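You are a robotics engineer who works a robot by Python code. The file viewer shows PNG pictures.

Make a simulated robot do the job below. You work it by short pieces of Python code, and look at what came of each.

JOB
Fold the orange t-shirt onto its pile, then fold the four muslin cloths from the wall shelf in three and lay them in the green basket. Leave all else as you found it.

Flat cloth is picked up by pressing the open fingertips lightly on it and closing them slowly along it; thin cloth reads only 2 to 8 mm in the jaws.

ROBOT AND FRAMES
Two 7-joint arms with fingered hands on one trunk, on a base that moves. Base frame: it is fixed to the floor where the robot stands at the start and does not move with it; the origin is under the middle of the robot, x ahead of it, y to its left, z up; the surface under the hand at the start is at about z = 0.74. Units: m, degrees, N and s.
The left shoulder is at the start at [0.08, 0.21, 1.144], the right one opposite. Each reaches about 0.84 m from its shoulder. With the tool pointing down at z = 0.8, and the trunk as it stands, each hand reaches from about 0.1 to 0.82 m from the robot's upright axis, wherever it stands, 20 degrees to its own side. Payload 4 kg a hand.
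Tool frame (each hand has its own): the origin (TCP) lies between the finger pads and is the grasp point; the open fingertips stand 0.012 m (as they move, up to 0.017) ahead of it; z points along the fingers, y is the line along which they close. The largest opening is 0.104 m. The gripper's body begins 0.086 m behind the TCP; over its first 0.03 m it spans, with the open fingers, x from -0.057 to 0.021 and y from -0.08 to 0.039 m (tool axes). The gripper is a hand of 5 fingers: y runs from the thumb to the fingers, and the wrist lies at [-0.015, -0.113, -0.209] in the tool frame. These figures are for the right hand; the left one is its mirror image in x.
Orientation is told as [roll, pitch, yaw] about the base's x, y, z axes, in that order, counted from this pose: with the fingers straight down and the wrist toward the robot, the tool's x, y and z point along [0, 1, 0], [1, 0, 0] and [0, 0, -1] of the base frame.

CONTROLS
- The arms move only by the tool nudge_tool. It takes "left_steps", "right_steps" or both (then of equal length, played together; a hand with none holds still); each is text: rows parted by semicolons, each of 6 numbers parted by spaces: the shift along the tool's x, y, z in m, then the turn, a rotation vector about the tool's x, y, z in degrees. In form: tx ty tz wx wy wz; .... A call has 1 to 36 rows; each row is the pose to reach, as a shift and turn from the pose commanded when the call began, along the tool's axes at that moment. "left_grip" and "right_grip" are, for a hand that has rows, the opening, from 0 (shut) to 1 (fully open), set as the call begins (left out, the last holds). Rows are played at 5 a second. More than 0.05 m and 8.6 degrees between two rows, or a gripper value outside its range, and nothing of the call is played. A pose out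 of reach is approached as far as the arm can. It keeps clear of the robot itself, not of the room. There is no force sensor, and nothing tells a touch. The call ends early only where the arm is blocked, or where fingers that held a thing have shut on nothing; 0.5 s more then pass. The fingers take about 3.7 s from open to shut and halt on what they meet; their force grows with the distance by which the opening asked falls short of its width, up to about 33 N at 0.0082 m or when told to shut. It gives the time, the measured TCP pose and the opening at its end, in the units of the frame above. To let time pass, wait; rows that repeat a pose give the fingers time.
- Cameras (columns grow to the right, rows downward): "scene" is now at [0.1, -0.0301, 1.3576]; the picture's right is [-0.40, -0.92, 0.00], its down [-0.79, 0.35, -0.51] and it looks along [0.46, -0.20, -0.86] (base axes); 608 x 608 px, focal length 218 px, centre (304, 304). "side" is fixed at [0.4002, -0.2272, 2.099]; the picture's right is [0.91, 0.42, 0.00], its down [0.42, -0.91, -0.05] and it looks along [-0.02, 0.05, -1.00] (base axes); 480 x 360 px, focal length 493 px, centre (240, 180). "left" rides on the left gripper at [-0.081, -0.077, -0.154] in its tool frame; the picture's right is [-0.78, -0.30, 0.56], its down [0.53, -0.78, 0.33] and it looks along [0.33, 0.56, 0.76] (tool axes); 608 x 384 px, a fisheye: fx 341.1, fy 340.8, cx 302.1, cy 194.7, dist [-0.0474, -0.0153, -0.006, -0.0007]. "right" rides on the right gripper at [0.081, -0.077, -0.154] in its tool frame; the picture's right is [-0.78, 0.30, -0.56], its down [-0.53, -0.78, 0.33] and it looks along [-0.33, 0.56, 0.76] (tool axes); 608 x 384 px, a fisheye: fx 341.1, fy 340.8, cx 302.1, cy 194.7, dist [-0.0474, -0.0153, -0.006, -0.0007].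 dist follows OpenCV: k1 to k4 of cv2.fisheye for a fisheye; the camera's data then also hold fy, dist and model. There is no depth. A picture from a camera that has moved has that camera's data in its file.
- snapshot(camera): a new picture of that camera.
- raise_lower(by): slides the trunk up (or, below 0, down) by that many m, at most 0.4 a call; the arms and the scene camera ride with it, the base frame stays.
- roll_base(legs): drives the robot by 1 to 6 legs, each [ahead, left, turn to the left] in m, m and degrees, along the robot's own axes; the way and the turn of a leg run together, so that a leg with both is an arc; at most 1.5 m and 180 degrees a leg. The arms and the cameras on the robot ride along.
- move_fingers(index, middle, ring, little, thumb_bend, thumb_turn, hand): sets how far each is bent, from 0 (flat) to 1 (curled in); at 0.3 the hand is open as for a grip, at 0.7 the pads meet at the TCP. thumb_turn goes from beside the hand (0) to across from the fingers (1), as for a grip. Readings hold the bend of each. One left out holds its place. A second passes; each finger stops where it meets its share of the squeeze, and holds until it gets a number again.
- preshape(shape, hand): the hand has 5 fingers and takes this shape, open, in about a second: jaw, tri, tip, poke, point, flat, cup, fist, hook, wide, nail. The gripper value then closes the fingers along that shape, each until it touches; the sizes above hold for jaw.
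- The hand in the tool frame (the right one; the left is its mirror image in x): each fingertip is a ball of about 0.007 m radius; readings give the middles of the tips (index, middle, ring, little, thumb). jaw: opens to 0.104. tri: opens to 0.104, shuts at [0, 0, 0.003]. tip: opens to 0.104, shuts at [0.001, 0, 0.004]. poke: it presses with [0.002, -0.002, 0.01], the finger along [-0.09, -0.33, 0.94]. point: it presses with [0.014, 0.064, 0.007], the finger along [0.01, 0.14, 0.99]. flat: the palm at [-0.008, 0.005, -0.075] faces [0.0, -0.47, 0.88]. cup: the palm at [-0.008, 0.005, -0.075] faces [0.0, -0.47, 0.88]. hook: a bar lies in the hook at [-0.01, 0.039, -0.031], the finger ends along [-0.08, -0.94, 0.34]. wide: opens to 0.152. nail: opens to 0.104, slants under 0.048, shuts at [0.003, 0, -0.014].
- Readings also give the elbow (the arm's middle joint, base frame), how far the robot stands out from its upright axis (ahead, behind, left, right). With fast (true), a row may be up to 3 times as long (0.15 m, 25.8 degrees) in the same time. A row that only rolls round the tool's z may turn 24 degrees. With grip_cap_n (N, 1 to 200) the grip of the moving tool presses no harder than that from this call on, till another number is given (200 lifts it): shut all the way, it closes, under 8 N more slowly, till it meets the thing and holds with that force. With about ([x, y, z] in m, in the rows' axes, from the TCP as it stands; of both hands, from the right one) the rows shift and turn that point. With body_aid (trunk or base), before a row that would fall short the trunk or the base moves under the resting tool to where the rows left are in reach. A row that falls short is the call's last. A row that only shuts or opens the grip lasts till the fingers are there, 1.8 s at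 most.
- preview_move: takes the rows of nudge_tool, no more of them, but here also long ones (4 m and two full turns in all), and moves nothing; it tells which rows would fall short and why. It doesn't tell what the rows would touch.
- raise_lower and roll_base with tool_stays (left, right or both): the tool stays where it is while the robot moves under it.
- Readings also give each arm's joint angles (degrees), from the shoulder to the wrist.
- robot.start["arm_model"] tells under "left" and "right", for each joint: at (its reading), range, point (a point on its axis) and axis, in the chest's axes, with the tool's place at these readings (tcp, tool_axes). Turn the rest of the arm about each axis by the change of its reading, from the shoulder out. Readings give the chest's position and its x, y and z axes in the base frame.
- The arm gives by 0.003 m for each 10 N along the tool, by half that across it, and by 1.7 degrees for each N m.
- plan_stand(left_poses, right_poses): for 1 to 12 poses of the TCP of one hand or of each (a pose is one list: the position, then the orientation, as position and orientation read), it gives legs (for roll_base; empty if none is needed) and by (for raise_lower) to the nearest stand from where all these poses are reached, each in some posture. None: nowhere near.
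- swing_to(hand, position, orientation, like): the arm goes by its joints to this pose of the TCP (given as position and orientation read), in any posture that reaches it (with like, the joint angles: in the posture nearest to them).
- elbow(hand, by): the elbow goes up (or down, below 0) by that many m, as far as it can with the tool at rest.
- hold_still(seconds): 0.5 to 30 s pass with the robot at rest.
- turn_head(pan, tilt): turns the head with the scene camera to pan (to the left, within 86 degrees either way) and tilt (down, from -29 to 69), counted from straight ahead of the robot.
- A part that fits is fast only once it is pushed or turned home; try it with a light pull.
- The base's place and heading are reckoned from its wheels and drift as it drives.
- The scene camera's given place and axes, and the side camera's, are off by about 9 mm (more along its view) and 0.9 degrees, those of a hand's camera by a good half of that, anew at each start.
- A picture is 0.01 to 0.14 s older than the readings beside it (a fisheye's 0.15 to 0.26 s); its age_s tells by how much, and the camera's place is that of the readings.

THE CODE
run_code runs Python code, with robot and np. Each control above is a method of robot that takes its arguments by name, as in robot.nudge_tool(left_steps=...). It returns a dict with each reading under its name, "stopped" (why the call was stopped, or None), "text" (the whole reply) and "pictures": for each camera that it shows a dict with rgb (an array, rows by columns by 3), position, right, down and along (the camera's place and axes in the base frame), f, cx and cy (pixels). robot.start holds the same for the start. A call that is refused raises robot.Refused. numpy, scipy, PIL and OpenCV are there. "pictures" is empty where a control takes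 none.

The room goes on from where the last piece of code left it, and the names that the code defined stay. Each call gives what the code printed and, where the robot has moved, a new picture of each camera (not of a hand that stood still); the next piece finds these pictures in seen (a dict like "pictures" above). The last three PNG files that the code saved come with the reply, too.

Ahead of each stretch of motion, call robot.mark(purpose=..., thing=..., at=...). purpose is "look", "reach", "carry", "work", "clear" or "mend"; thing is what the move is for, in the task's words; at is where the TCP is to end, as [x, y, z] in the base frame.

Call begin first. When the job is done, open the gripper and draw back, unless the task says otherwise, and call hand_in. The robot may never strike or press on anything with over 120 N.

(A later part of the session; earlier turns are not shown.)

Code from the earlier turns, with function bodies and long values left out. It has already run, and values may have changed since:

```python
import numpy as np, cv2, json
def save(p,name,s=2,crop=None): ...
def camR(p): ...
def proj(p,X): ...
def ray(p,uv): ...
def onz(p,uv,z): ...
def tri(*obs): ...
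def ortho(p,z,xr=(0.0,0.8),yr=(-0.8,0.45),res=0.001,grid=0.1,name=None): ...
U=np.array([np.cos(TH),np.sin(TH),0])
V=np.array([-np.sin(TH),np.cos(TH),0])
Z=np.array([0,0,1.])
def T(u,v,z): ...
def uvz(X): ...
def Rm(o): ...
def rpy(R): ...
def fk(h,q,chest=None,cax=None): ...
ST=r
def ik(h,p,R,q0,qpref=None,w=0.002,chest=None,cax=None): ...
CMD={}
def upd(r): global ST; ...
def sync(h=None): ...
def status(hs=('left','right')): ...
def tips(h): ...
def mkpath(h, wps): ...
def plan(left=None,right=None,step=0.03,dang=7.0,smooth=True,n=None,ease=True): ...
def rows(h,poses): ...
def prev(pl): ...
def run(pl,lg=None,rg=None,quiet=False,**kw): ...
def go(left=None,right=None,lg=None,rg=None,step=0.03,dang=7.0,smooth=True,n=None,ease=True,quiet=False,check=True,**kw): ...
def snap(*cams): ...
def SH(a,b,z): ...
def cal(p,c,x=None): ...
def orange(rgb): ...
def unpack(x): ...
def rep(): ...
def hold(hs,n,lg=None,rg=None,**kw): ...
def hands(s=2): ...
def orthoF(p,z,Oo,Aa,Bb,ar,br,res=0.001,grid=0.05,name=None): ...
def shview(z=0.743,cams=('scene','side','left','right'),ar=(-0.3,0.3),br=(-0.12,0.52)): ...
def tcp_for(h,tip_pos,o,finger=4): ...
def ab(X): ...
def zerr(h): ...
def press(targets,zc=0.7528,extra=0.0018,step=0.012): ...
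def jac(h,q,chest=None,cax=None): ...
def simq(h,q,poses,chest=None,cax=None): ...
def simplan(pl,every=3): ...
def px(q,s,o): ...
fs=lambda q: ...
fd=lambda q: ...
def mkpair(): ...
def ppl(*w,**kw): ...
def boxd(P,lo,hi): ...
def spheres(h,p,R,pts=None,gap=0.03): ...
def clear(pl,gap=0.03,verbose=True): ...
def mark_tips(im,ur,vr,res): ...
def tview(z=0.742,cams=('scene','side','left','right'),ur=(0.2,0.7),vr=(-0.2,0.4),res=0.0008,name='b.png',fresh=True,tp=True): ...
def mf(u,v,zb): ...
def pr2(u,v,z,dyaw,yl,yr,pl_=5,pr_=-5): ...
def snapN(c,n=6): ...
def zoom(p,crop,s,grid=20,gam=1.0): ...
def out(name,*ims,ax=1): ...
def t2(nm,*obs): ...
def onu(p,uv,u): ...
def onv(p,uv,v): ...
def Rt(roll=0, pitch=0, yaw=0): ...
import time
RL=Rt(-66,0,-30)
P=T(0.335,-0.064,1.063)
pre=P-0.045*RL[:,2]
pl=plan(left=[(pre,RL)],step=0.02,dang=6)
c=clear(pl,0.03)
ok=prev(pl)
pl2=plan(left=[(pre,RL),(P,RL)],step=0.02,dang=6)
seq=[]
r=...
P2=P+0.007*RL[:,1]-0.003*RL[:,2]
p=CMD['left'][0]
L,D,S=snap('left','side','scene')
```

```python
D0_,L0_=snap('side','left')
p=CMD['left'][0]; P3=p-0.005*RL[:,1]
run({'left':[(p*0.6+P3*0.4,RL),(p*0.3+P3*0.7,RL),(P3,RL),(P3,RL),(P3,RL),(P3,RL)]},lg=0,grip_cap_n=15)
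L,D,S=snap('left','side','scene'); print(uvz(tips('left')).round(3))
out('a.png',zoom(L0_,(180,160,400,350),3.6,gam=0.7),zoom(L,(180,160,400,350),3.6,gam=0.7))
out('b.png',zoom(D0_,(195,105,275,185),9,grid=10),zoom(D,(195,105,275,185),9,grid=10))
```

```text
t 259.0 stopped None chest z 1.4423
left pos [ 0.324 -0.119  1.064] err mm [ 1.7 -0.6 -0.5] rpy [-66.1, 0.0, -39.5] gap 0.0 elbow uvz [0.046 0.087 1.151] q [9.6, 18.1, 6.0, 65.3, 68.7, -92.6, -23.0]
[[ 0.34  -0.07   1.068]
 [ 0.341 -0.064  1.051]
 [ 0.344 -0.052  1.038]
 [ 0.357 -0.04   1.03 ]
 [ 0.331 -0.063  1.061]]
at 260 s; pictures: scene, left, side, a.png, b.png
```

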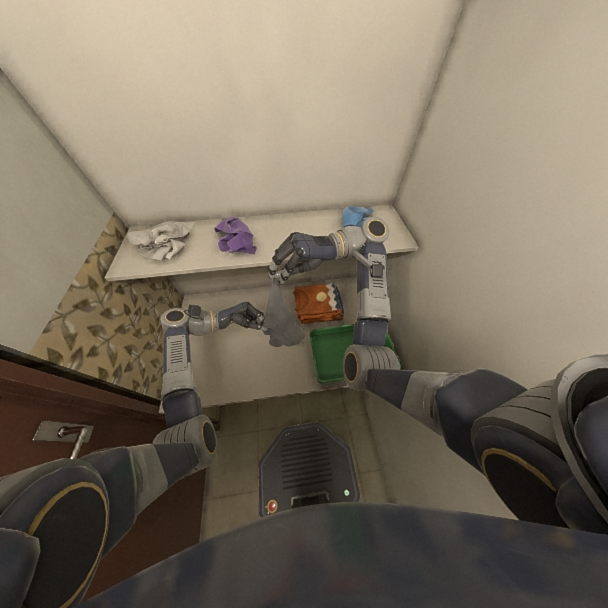

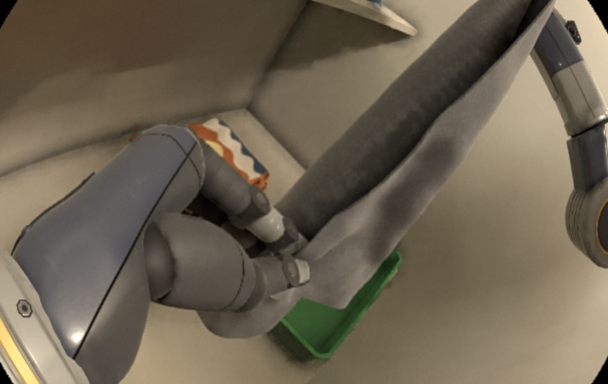

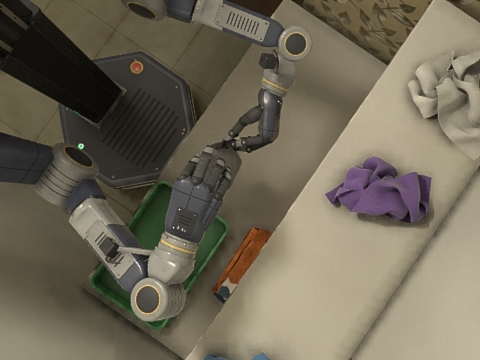

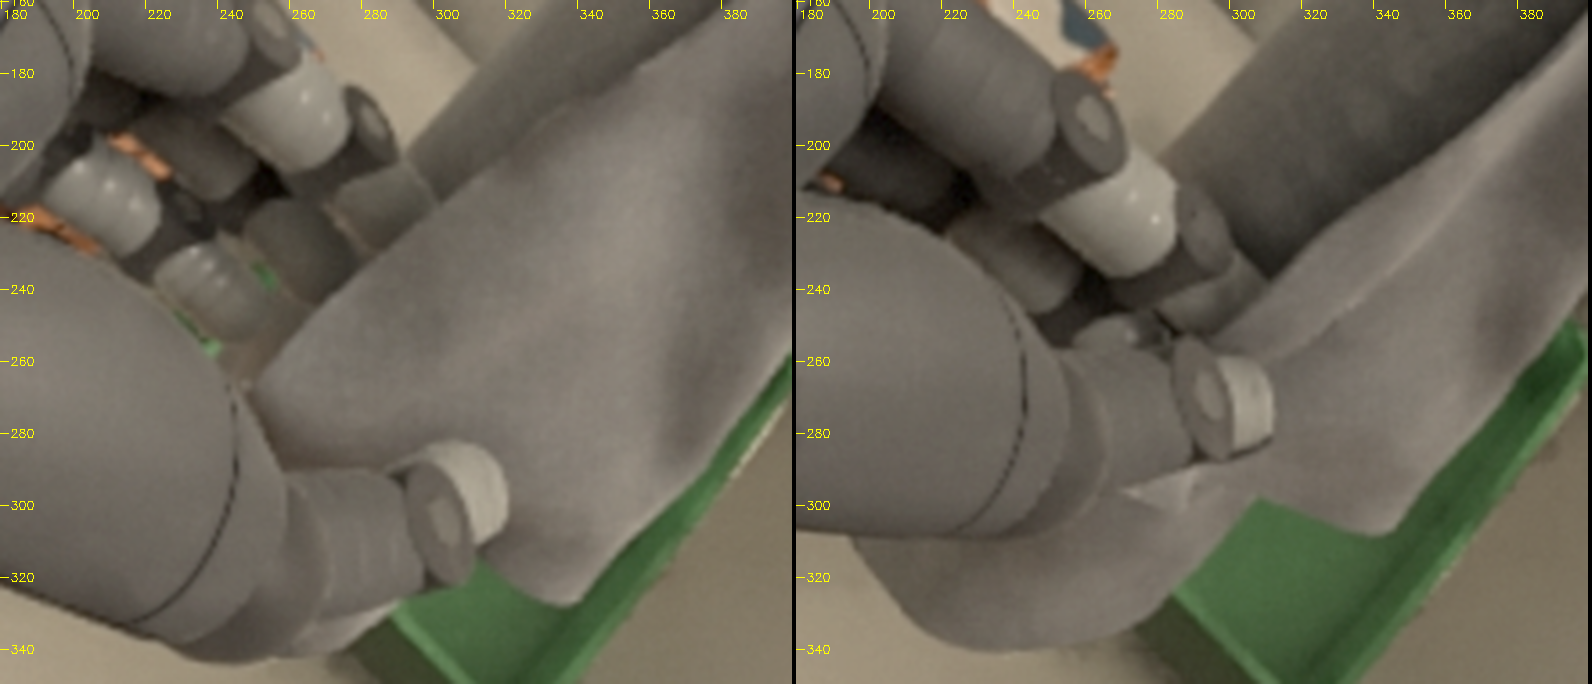

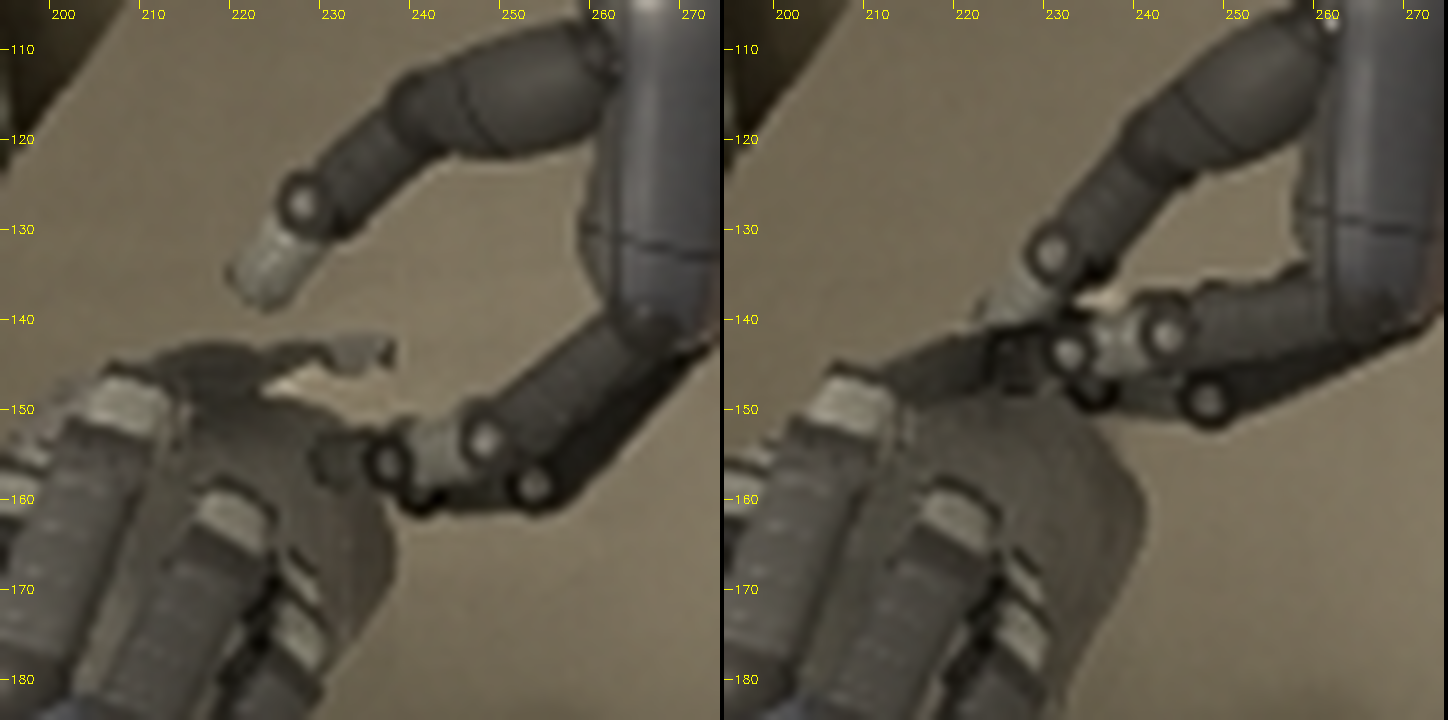

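```python
def ptool(h):
    # pinch point in the tool frame
    f=np.array(ST[h+'_fingertips']); th=f[4]; d=np.linalg.norm(f[:2]-th,axis=1)
    near=f[:2][d<d.min()+0.004].mean(0); return (th+near)/2
PT={h:ptool(h) for h in('left','right')}; PT['right']=np.array(ST['right_fingertips'])[[1,4]].mean(0); print(PT)
def pin(h): return CMD[h][0]+CMD[h][1]@PT[h]
def at(h,p,R): return (np.array(p)-R@PT[h],R)
def spreadmax(pl): 
    d=[np.linalg.norm(a[0]+a[1]@PT['left']-b[0]-b[1]@PT['right']) for a,b in zip(pl['left'],pl['right'])]; return np.round(d,3)
print(uvz(pin('left')),uvz(pin('right')),np.linalg.norm(pin('left')-pin('right')))
RLh,RRh=Rt(-10,-22,-12),Rt(10,-22,12)
pl=plan(left=[at('left',T(0.325,0.035,1.085),Rt(-45,-8,-22)),at('left',T(0.31,0.105,1.12),Rt(-25,-16,-16)),at('left',T(0.30,0.132,1.15),RLh)],
        right=[at('right',T(0.33,-0.108,1.25),Rt(3,-44,72)),at('right',T(0.315,-0.10,1.20),Rt(7,-32,40)),at('right',T(0.30,-0.097,1.15),RRh)],dang=7)
print(spreadmax(pl)); c=clear(pl,0.0); ok=prev(pl)
```

```text
{'left': array([ 0.002, -0.002,  0.005]), 'right': array([-0.006,  0.011,  0.003])}
[ 0.334 -0.065  1.061] [ 0.339 -0.115  1.287] 0.2314435961772841
[0.228 0.225 0.223 0.221 0.219 0.218 0.218 0.218 0.219 0.22  0.22  0.222 0.224 0.226 0.228 0.229]
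left end q [ 26.  -5.  15. 122.  51. -82. -41.] joint margin 19 (j6,row 6)
right end q [-48.  -4.   0. 120. -25. -62.  37.] joint margin 5 (j6,row 0)
{}
preview 16 rows: every row is in reach
at 261 s; pictures: scene, side
```

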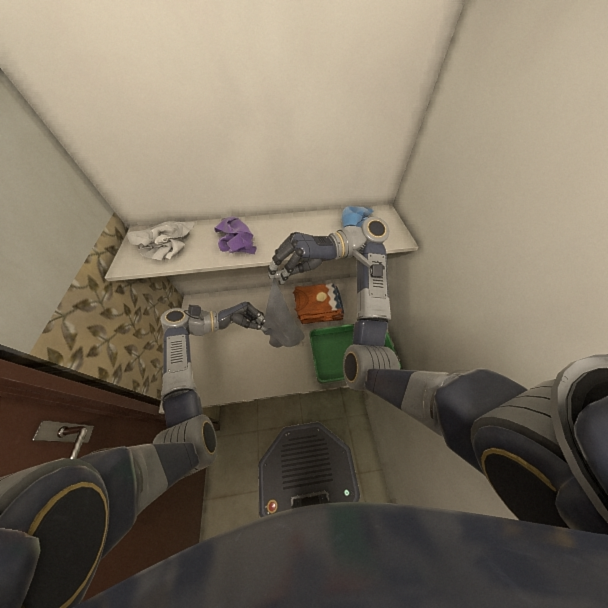

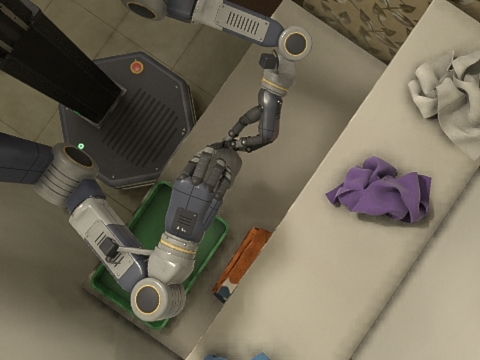

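```python
robot.mark(purpose='work',thing='grey muslin cloth',at=list(T(0.30,0.132,1.15)))
run(pl)
for h in('left','right'): print(uvz(tips(h)).round(3))
S,D,L,R=snap('scene','side','left','right')
out('a.png',zoom(S,(170,270,340,420),6,gam=0.8),zoom(D,(150,40,300,200),5))
out('b.png',zoom(L,(0,0,608,384),1.4,gam=0.7,grid=50),zoom(R,(0,0,608,384),1.4,gam=0.7,grid=50))
```

```text
t 264.4 stopped None chest z 1.4428
left pos [0.32  0.077 1.155] err mm [ 1.6 -1.7 -0.7] rpy [-9.8, -21.7, -21.8] gap 0.0 elbow uvz [-0.064  0.054  1.145] q [25.5, -4.5, 14.9, 122.1, 50.6, -82.0, -40.6]
right pos [ 0.27  -0.142  1.15 ] err mm [ 2.1 -1.   0.4] rpy [10.0, -22.0, 2.4] gap 0.0 elbow uvz [-0.057 -0.37   1.145] q [-41.2, -3.6, -5.6, 120.2, -25.0, -61.5, 36.2]
[[0.303 0.12  1.154]
 [0.306 0.139 1.148]
 [0.308 0.157 1.15 ]
 [0.311 0.172 1.161]
 [0.298 0.13  1.151]]
[[ 0.282 -0.092  1.149]
 [ 0.305 -0.098  1.147]
 [ 0.297 -0.121  1.146]
 [ 0.299 -0.137  1.155]
 [ 0.297 -0.098  1.155]]
at 265 s; pictures: scene, right, left, side, a.png, b.png
```

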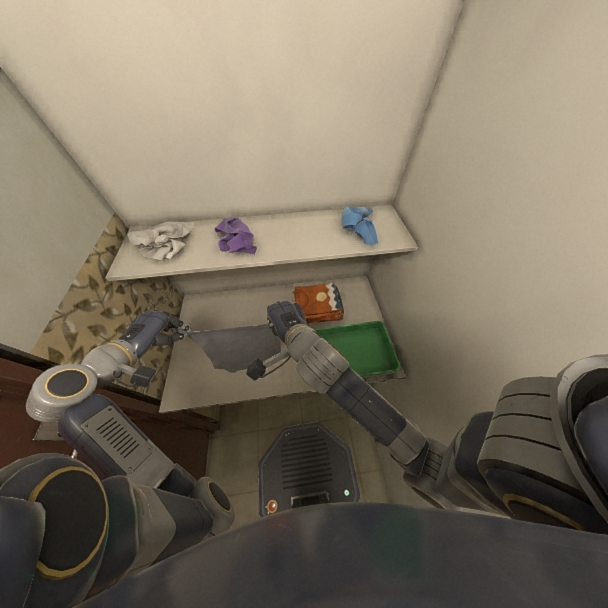

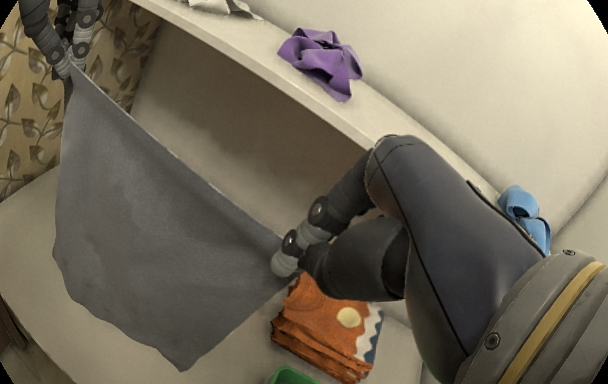

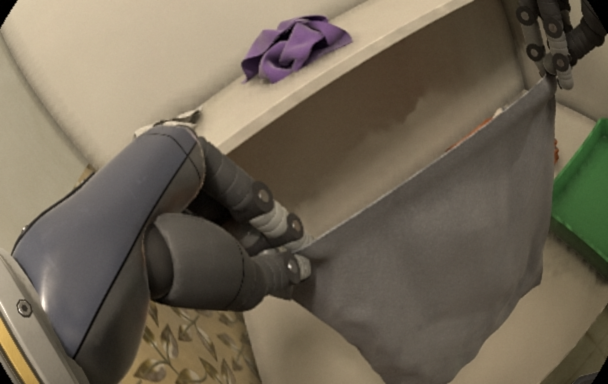

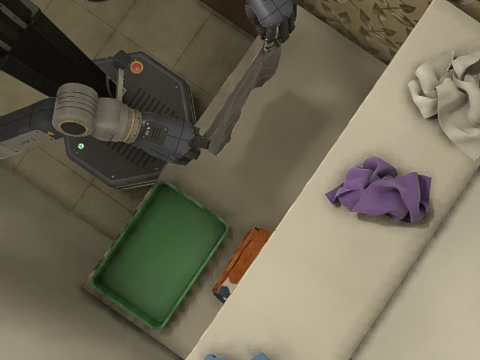

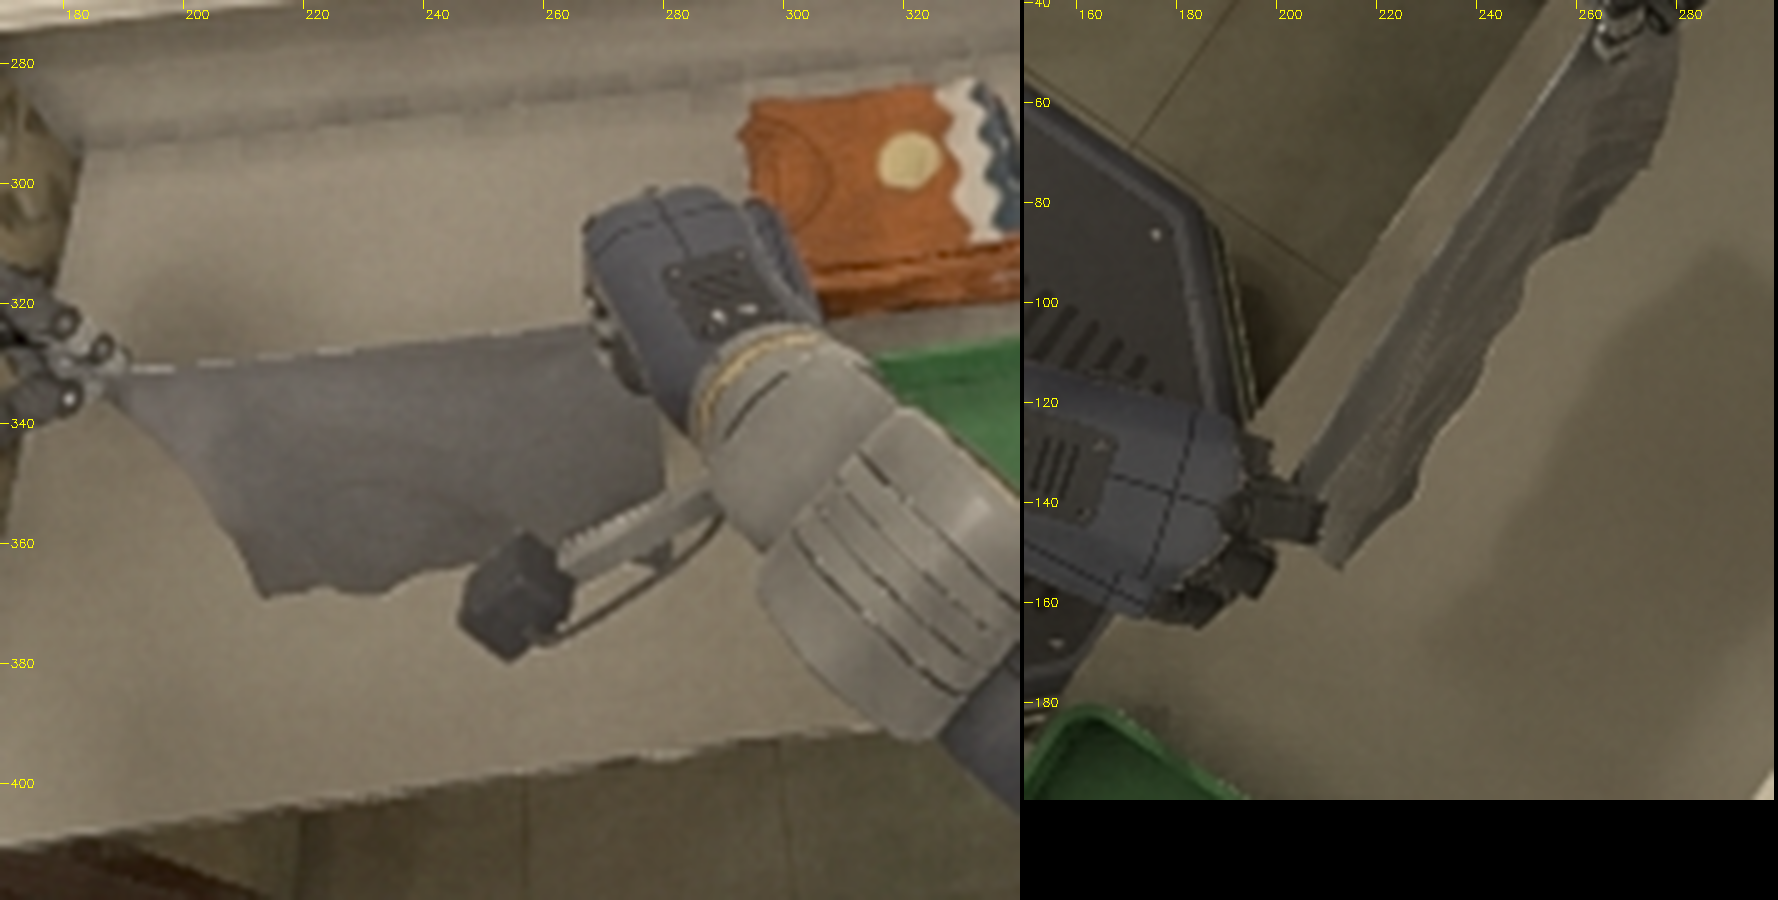

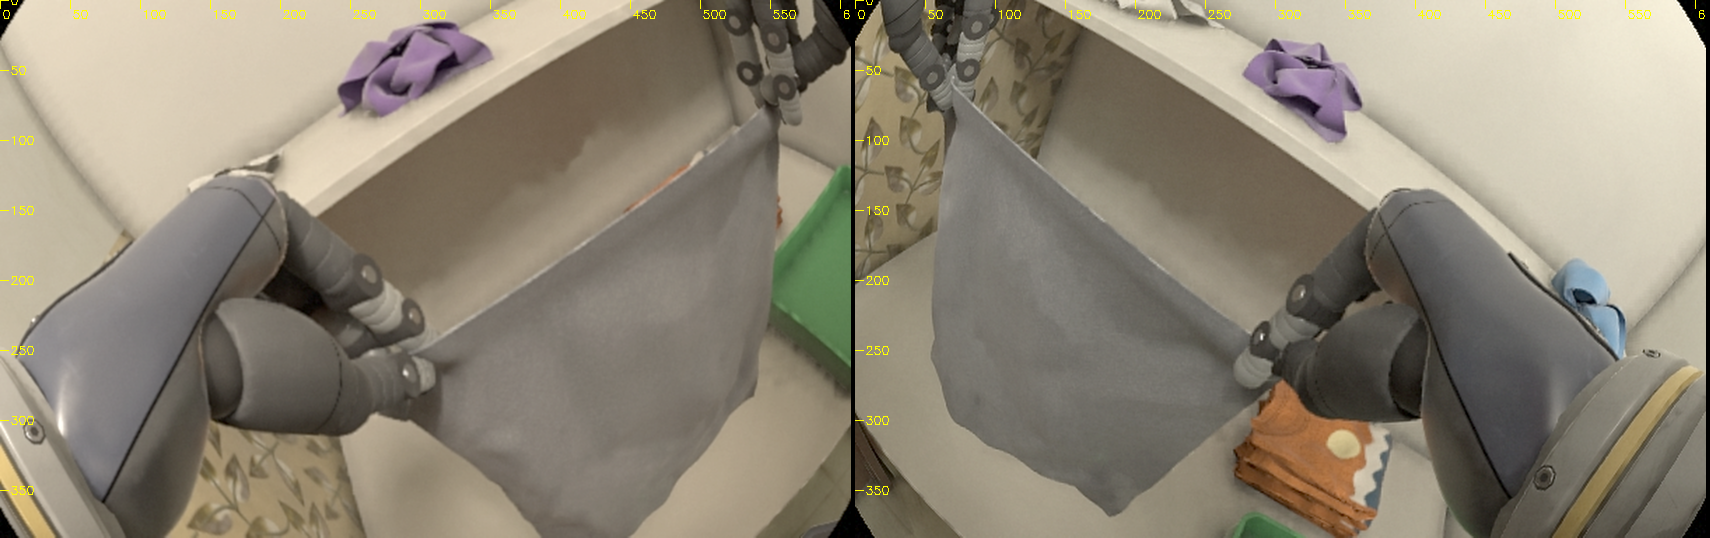

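```python
time.sleep(1.5)
S,D,L,R=snap('scene','side','left','right')
Lc,Rc,Dc,Sc=cal(L,'left'),cal(R,'right'),cal(D,'side'),cal(S,'scene')
def planeview(cams,Of,A1,A2,r1,r2,res=0.0008):
    # image on the plane Of + a*A1 (rows, from r1[1] down to r1[0]) + b*A2 (cols, from r2[1] to r2[0])
    a=np.arange(r1[1],r1[0],-res); b=np.arange(r2[1],r2[0],-res)
    X=Of+a[:,None,None]*A1+b[None,:,None]*A2; ims=[]
    for p in cams:
        uv=proj(p,X).astype(np.float32); im=cv2.remap((255*(p['rgb']/255.)**0.75).astype(np.uint8),uv[...,0],uv[...,1],cv2.INTER_CUBIC)
        for t in np.arange(np.ceil(r1[0]/0.05)*0.05,r1[1],0.05):
            y=int((r1[1]-t)/res); cv2.line(im,(0,y),(10,y),(255,255,0),1); cv2.putText(im,'%.2f'%t,(12,y+4),0,0.4,(255,255,0),1)
        for t in np.arange(np.ceil(r2[0]/0.05)*0.05,r2[1],0.05):
            x=int((r2[1]-t)/res); cv2.line(im,(x,0),(x,10),(255,255,0),1); cv2.putText(im,'%.2f'%t,(x+2,20),0,0.4,(255,255,0),1)
        ims.append(im)
    return ims
out('a.png',*planeview([Lc,Rc],T(0.30,0,0),Z,V,(0.72,1.2),(-0.18,0.2),0.0006))
out('b.png',zoom(L,(440,200,580,384),4,gam=0.7),zoom(R,(30,220,230,384),4,gam=0.7))
out('c.png',zoom(S,(195,335,295,385),8,gam=0.8,grid=10),zoom(D,(190,40,300,170),6))
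```

```text
at 268 s; pictures: a.png, b.png, c.png
```

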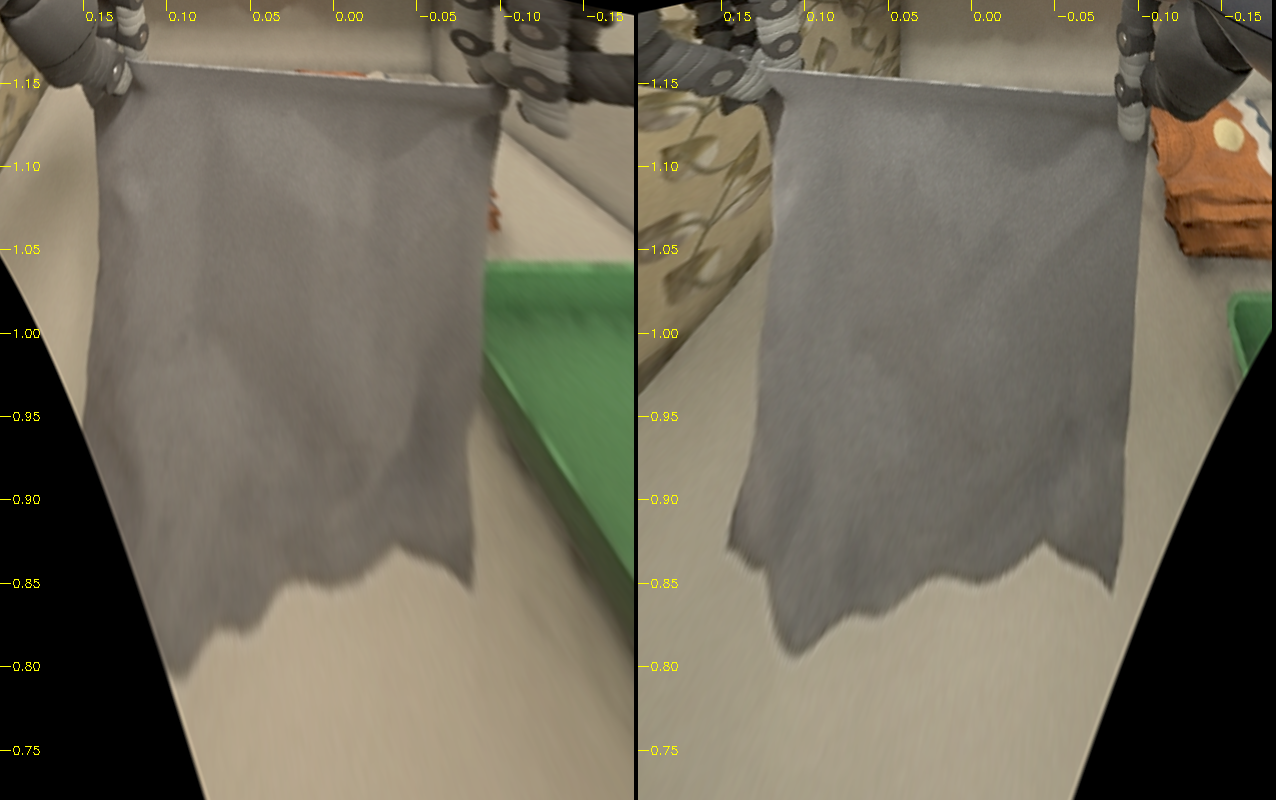

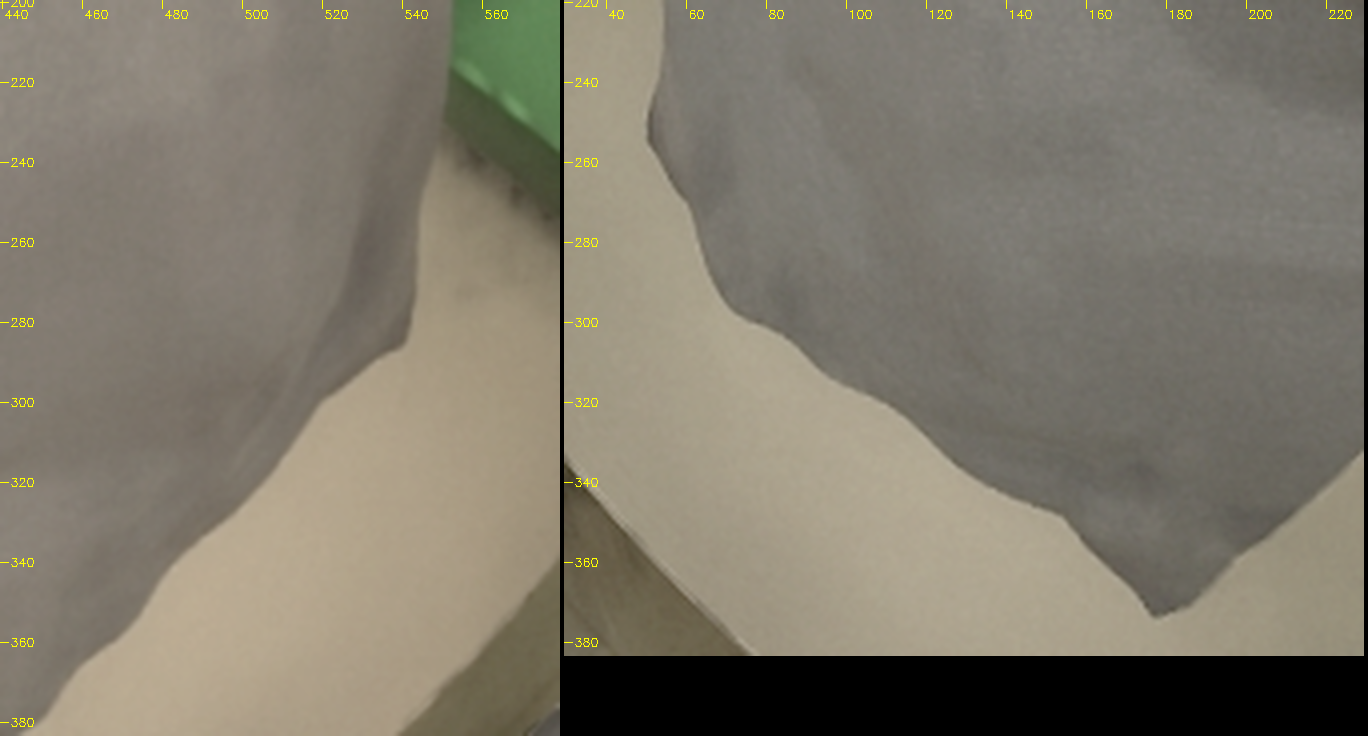

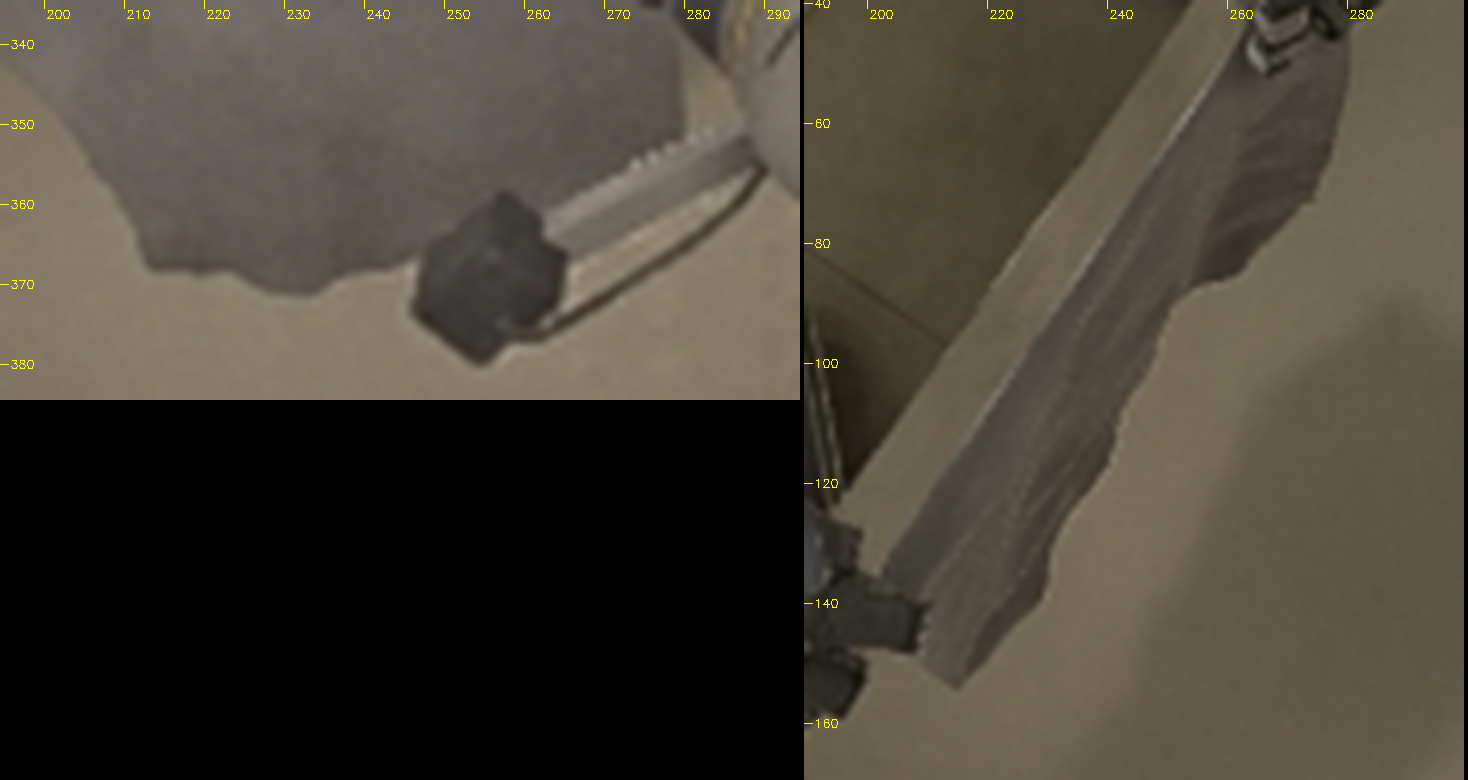

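```python
B1=t2('right bottom',(Lc,(540.3,286)),(Rc,(177.5,373.5)),(Dc,(215,154.2)))
B2=t2('left bottom',(Rc,(50,254)),(Dc,(274.2,73)),(Sc,(213,368.5)))
t2('left bottom RD',(Rc,(50,254)),(Dc,(274.2,73)))
t2('fold',(Rc,(71,297)),(Sc,(232,371.5)))
t2('notch',(Lc,(519,300)),(Rc,(154,348)),(Dc,(229.5,139)))
print(np.linalg.norm(B1-B2), np.linalg.norm(B1-pin('right')), np.linalg.norm(B2-pin('left')))
out('a.png',zoom(L,(500,0,608,130),6,gam=0.7),zoom(R,(20,0,130,130),6,gam=0.7))
```

```text
right bottom [ 0.305 -0.087  0.832] [1.  2.4 1.8]
left bottom [0.316 0.172 0.831] [1.2 2.7 1.5]
left bottom RD [0.316 0.173 0.83 ] [1.9 1.9]
fold [0.295 0.1   0.823] [1.4 1.4]
notch [ 0.312 -0.041  0.848] [5.3 0.9 5.8]
0.25868830321773073 0.3184642234028983 0.3216406440086847
at 268 s; pictures: a.png
```

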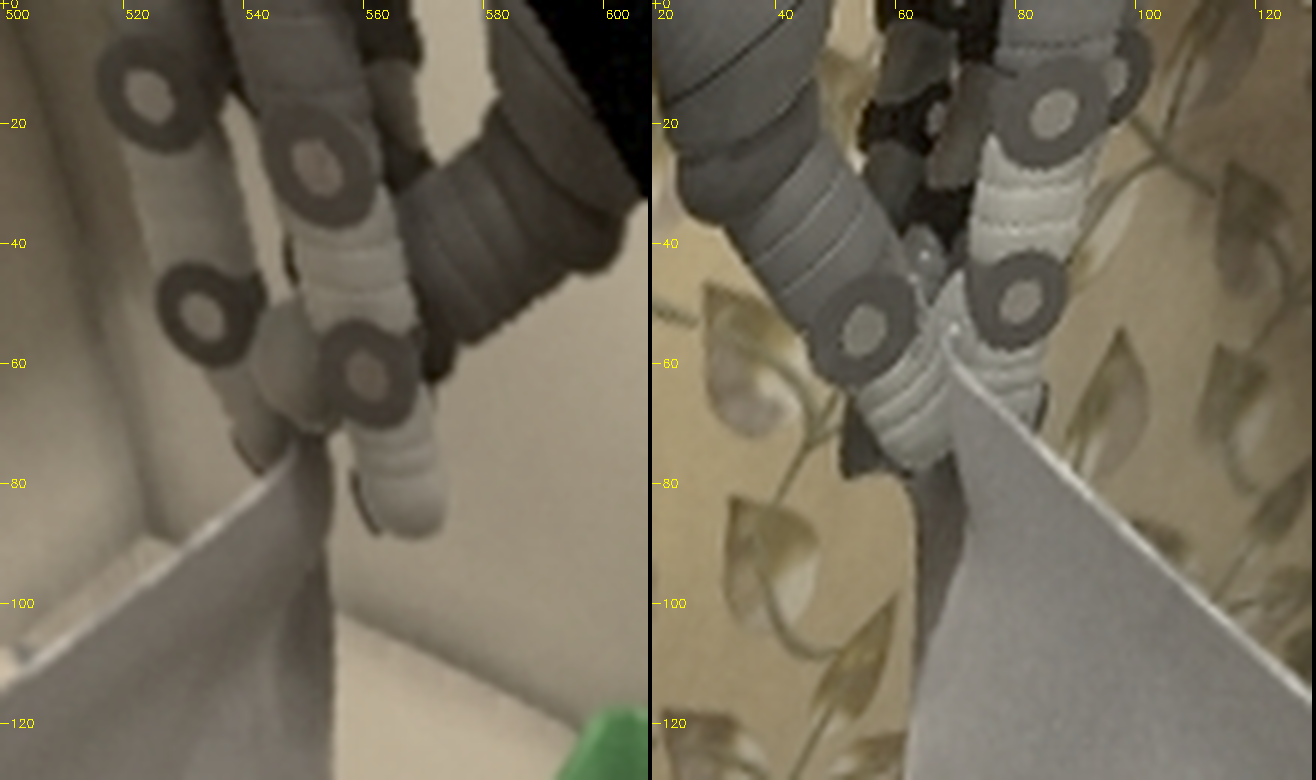

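```python
def both(*wps,**kw):
    # each wp: (u,z,vL,vR,RL,RR[,duL]) for the pinch points
    return plan(left=[at('left',T(w[0]+(w[6] if len(w)>6 else 0),w[2],w[1]),w[4]) for w in wps],right=[at('right',T(w[0],w[3],w[1]),w[5]) for w in wps],**kw)
vL,vR=0.132,-0.097
def RLR(pitch,roll=10,yaw=12): return Rt(-roll,pitch,-yaw),Rt(roll,pitch,yaw)
pl=both((0.255,1.10,vL,vR,*RLR(-15)),(0.255,1.062,vL,vR,*RLR(-13)),(0.33,1.01,vL,vR,*RLR(-14)),(0.42,0.945,vL,vR,*RLR(-18)),(0.505,0.895,vL,vR,*RLR(-24)),step=0.026)
print(spreadmax(pl)); c=clear(pl,0.0); ok=prev(pl)
if ok and c>0.02:
    robot.mark(purpose='work',thing='grey muslin cloth',at=list(T(0.505,vL,0.895)))
    run(pl)
    tview(0.742,ur=(0.18,0.62),vr=(-0.2,0.25),res=0.0008)
```

```text
[0.229 0.229 0.229 0.229 0.229 0.229 0.229 0.229 0.229 0.229 0.229 0.229 0.229 0.229 0.229 0.229 0.229 0.229]
left end q [ 18.  26.   9.  35.  74. -39. -91.] joint margin 24 (j4,row 1)
right end q [-33.  27.  19.  34. -31.   2.  31.] joint margin 26 (j4,row 1)
{}
preview 18 rows: every row is in reach
t 272.1 stopped None chest z 1.4428
left pos [0.521 0.043 0.9  ] err mm [ 1.1 -0.8 -0.4] rpy [-9.8, -23.9, -21.6] gap 0.0 elbow uvz [0.081 0.105 1.164] q [16.9, 25.7, 10.7, 36.7, 73.3, -39.1, -90.2]
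right pos [ 0.471 -0.176  0.894] err mm [ 0.9 -0.5 -0.4] rpy [9.9, -23.8, 2.5] gap 0.0 elbow uvz [ 0.066 -0.277  1.166] q [-32.3, 26.4, 17.4, 35.0, -30.8, 1.2, 32.1]
at 272 s; pictures: scene, right, left, side, b.png
```

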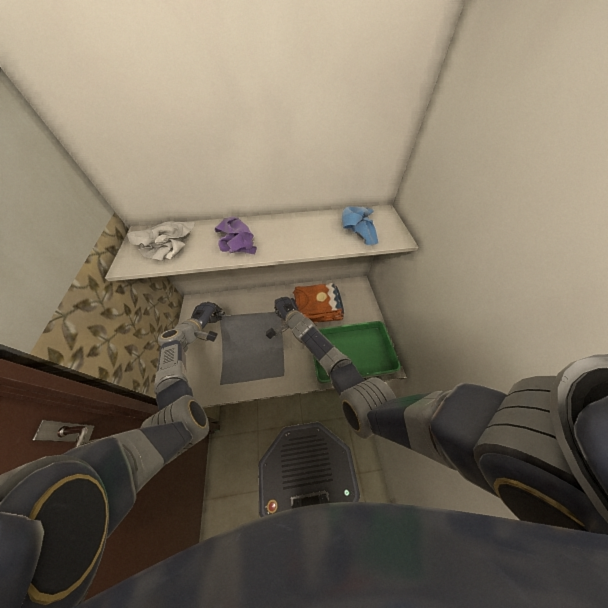

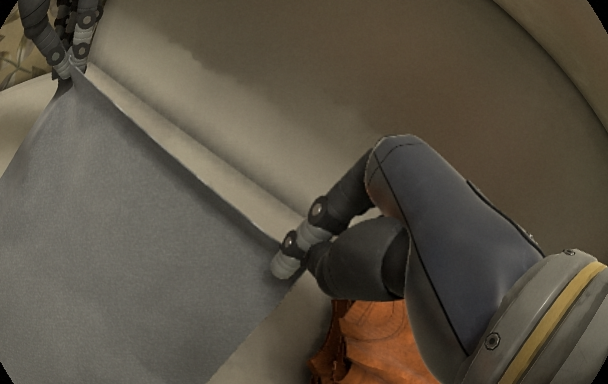

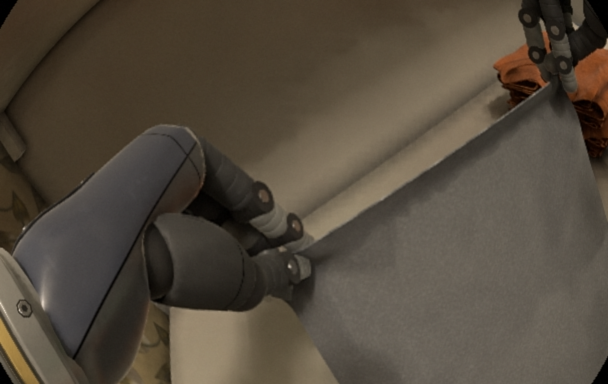

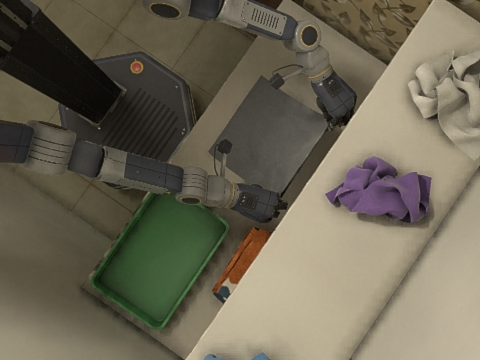

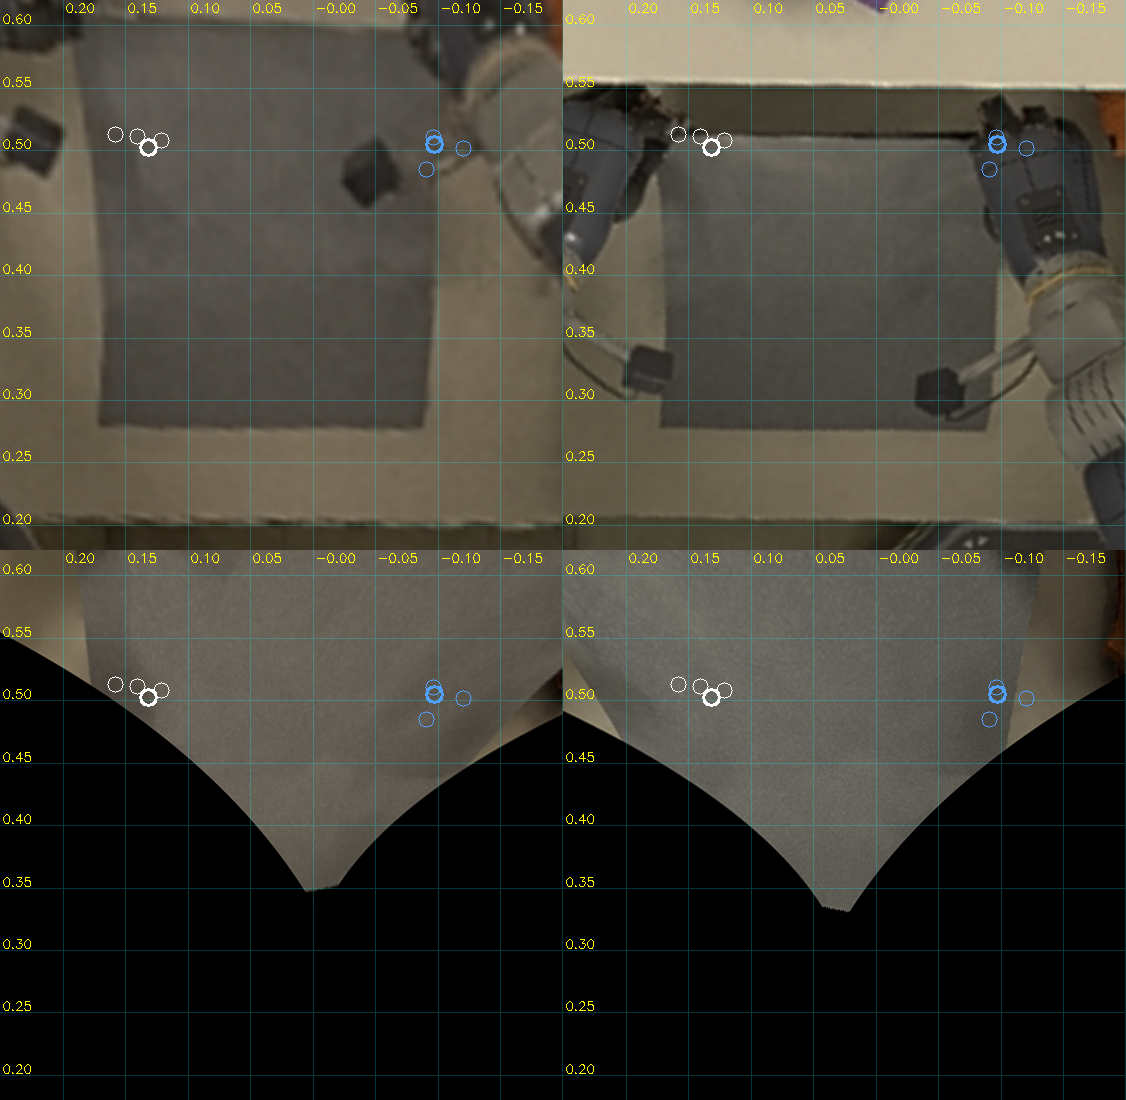

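```python
robot.mark(purpose='work',thing='grey muslin cloth',at=list(T(0.41,0.146,0.772)))
r=upd(robot.raise_lower(by=-0.16,tool_stays='both')); print(r['stopped']); status()
for h in('left','right'):
    if np.linalg.norm(np.array(ST[h+'_position'])-CMD[h][0])>0.004: print('moved',h)
sync()
pl=both((0.497,0.848,0.139,-0.090,*RLR(-24)),(0.462,0.818,0.144,-0.085,*RLR(-25)),(0.428,0.79,0.146,-0.083,*RLR(-26)),(0.411,0.772,0.146,-0.083,*RLR(-26)),step=0.02)
print(spreadmax(pl)); c=clear(pl,0.0); ok=prev(pl)
```

```text
None
t 275.1 stopped None chest z 1.283
left pos [0.521 0.043 0.9  ] err mm [ 1.5 -1.  -0.3] rpy [-9.8, -23.9, -21.6] gap 0.0 elbow uvz [0.057 0.103 0.996] q [18.6, 21.1, 4.4, 74.0, 47.2, -53.3, -48.2]
right pos [ 0.471 -0.177  0.895] err mm [ 1.2 -1.1  0.2] rpy [9.9, -23.8, 2.5] gap 0.0 elbow uvz [ 0.055 -0.319  0.996] q [-18.4, 20.7, -8.9, 73.5, -5.8, -32.8, 20.5]
[0.229 0.229 0.229 0.229 0.229 0.229 0.229 0.229 0.229 0.229]
left end q [ 24.   6.   9.  66.  69. -49. -81.] joint margin 63 (j6,row 0)
right end q [-39.   7.   4.  65. -57. -14.  72.] joint margin 63 (j4,row 9)
{'pile': (0.049, 'right', 'hand', 5)}
preview 10 rows: every row is in reach
at 275 s; pictures: scene, side
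```

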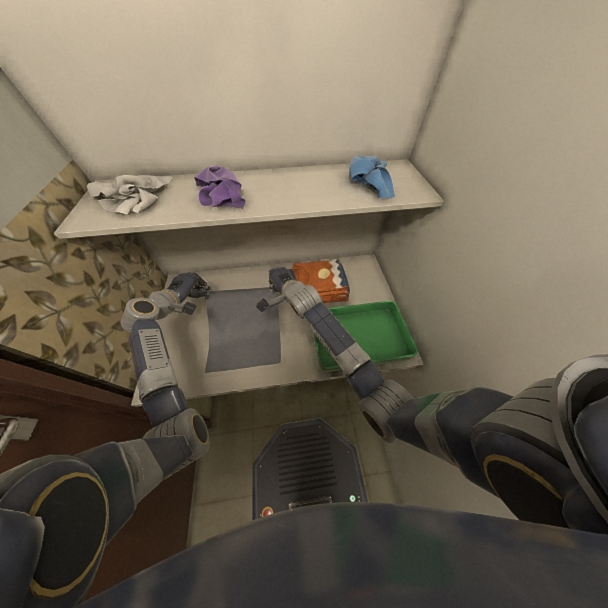

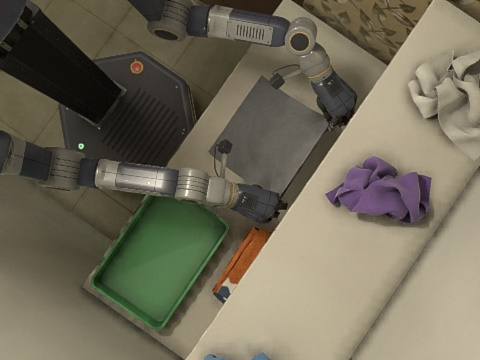

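```python
run(pl)
for h in('left','right'): print(uvz(tips(h)).round(3))
tview(0.746,ur=(0.24,0.58),vr=(-0.17,0.25),res=0.0006); hands()
```

```text
t 277.7 stopped None chest z 1.2831
left pos [0.429 0.074 0.777] err mm [-0.6  0.3 -0.7] rpy [-10.2, -26.3, -21.6] gap 0.0 elbow uvz [-0.014  0.079  0.983] q [23.8, 6.2, 9.3, 66.0, 69.8, -49.7, -81.9]
right pos [ 0.381 -0.145  0.77 ] err mm [ 0.9  1.  -1.1] rpy [10.0, -26.2, 2.2] gap 0.0 elbow uvz [-0.018 -0.332  0.983] q [-39.2, 6.8, 4.8, 64.0, -59.8, -14.2, 74.5]
[[0.411 0.136 0.776]
 [0.415 0.155 0.77 ]
 [0.416 0.172 0.772]
 [0.419 0.188 0.782]
 [0.406 0.146 0.772]]
[[ 0.39  -0.076  0.768]
 [ 0.416 -0.081  0.767]
 [ 0.407 -0.105  0.766]
 [ 0.408 -0.121  0.775]
 [ 0.41  -0.083  0.777]]
at 278 s; pictures: scene, right, left, side, b.png, a.png
```

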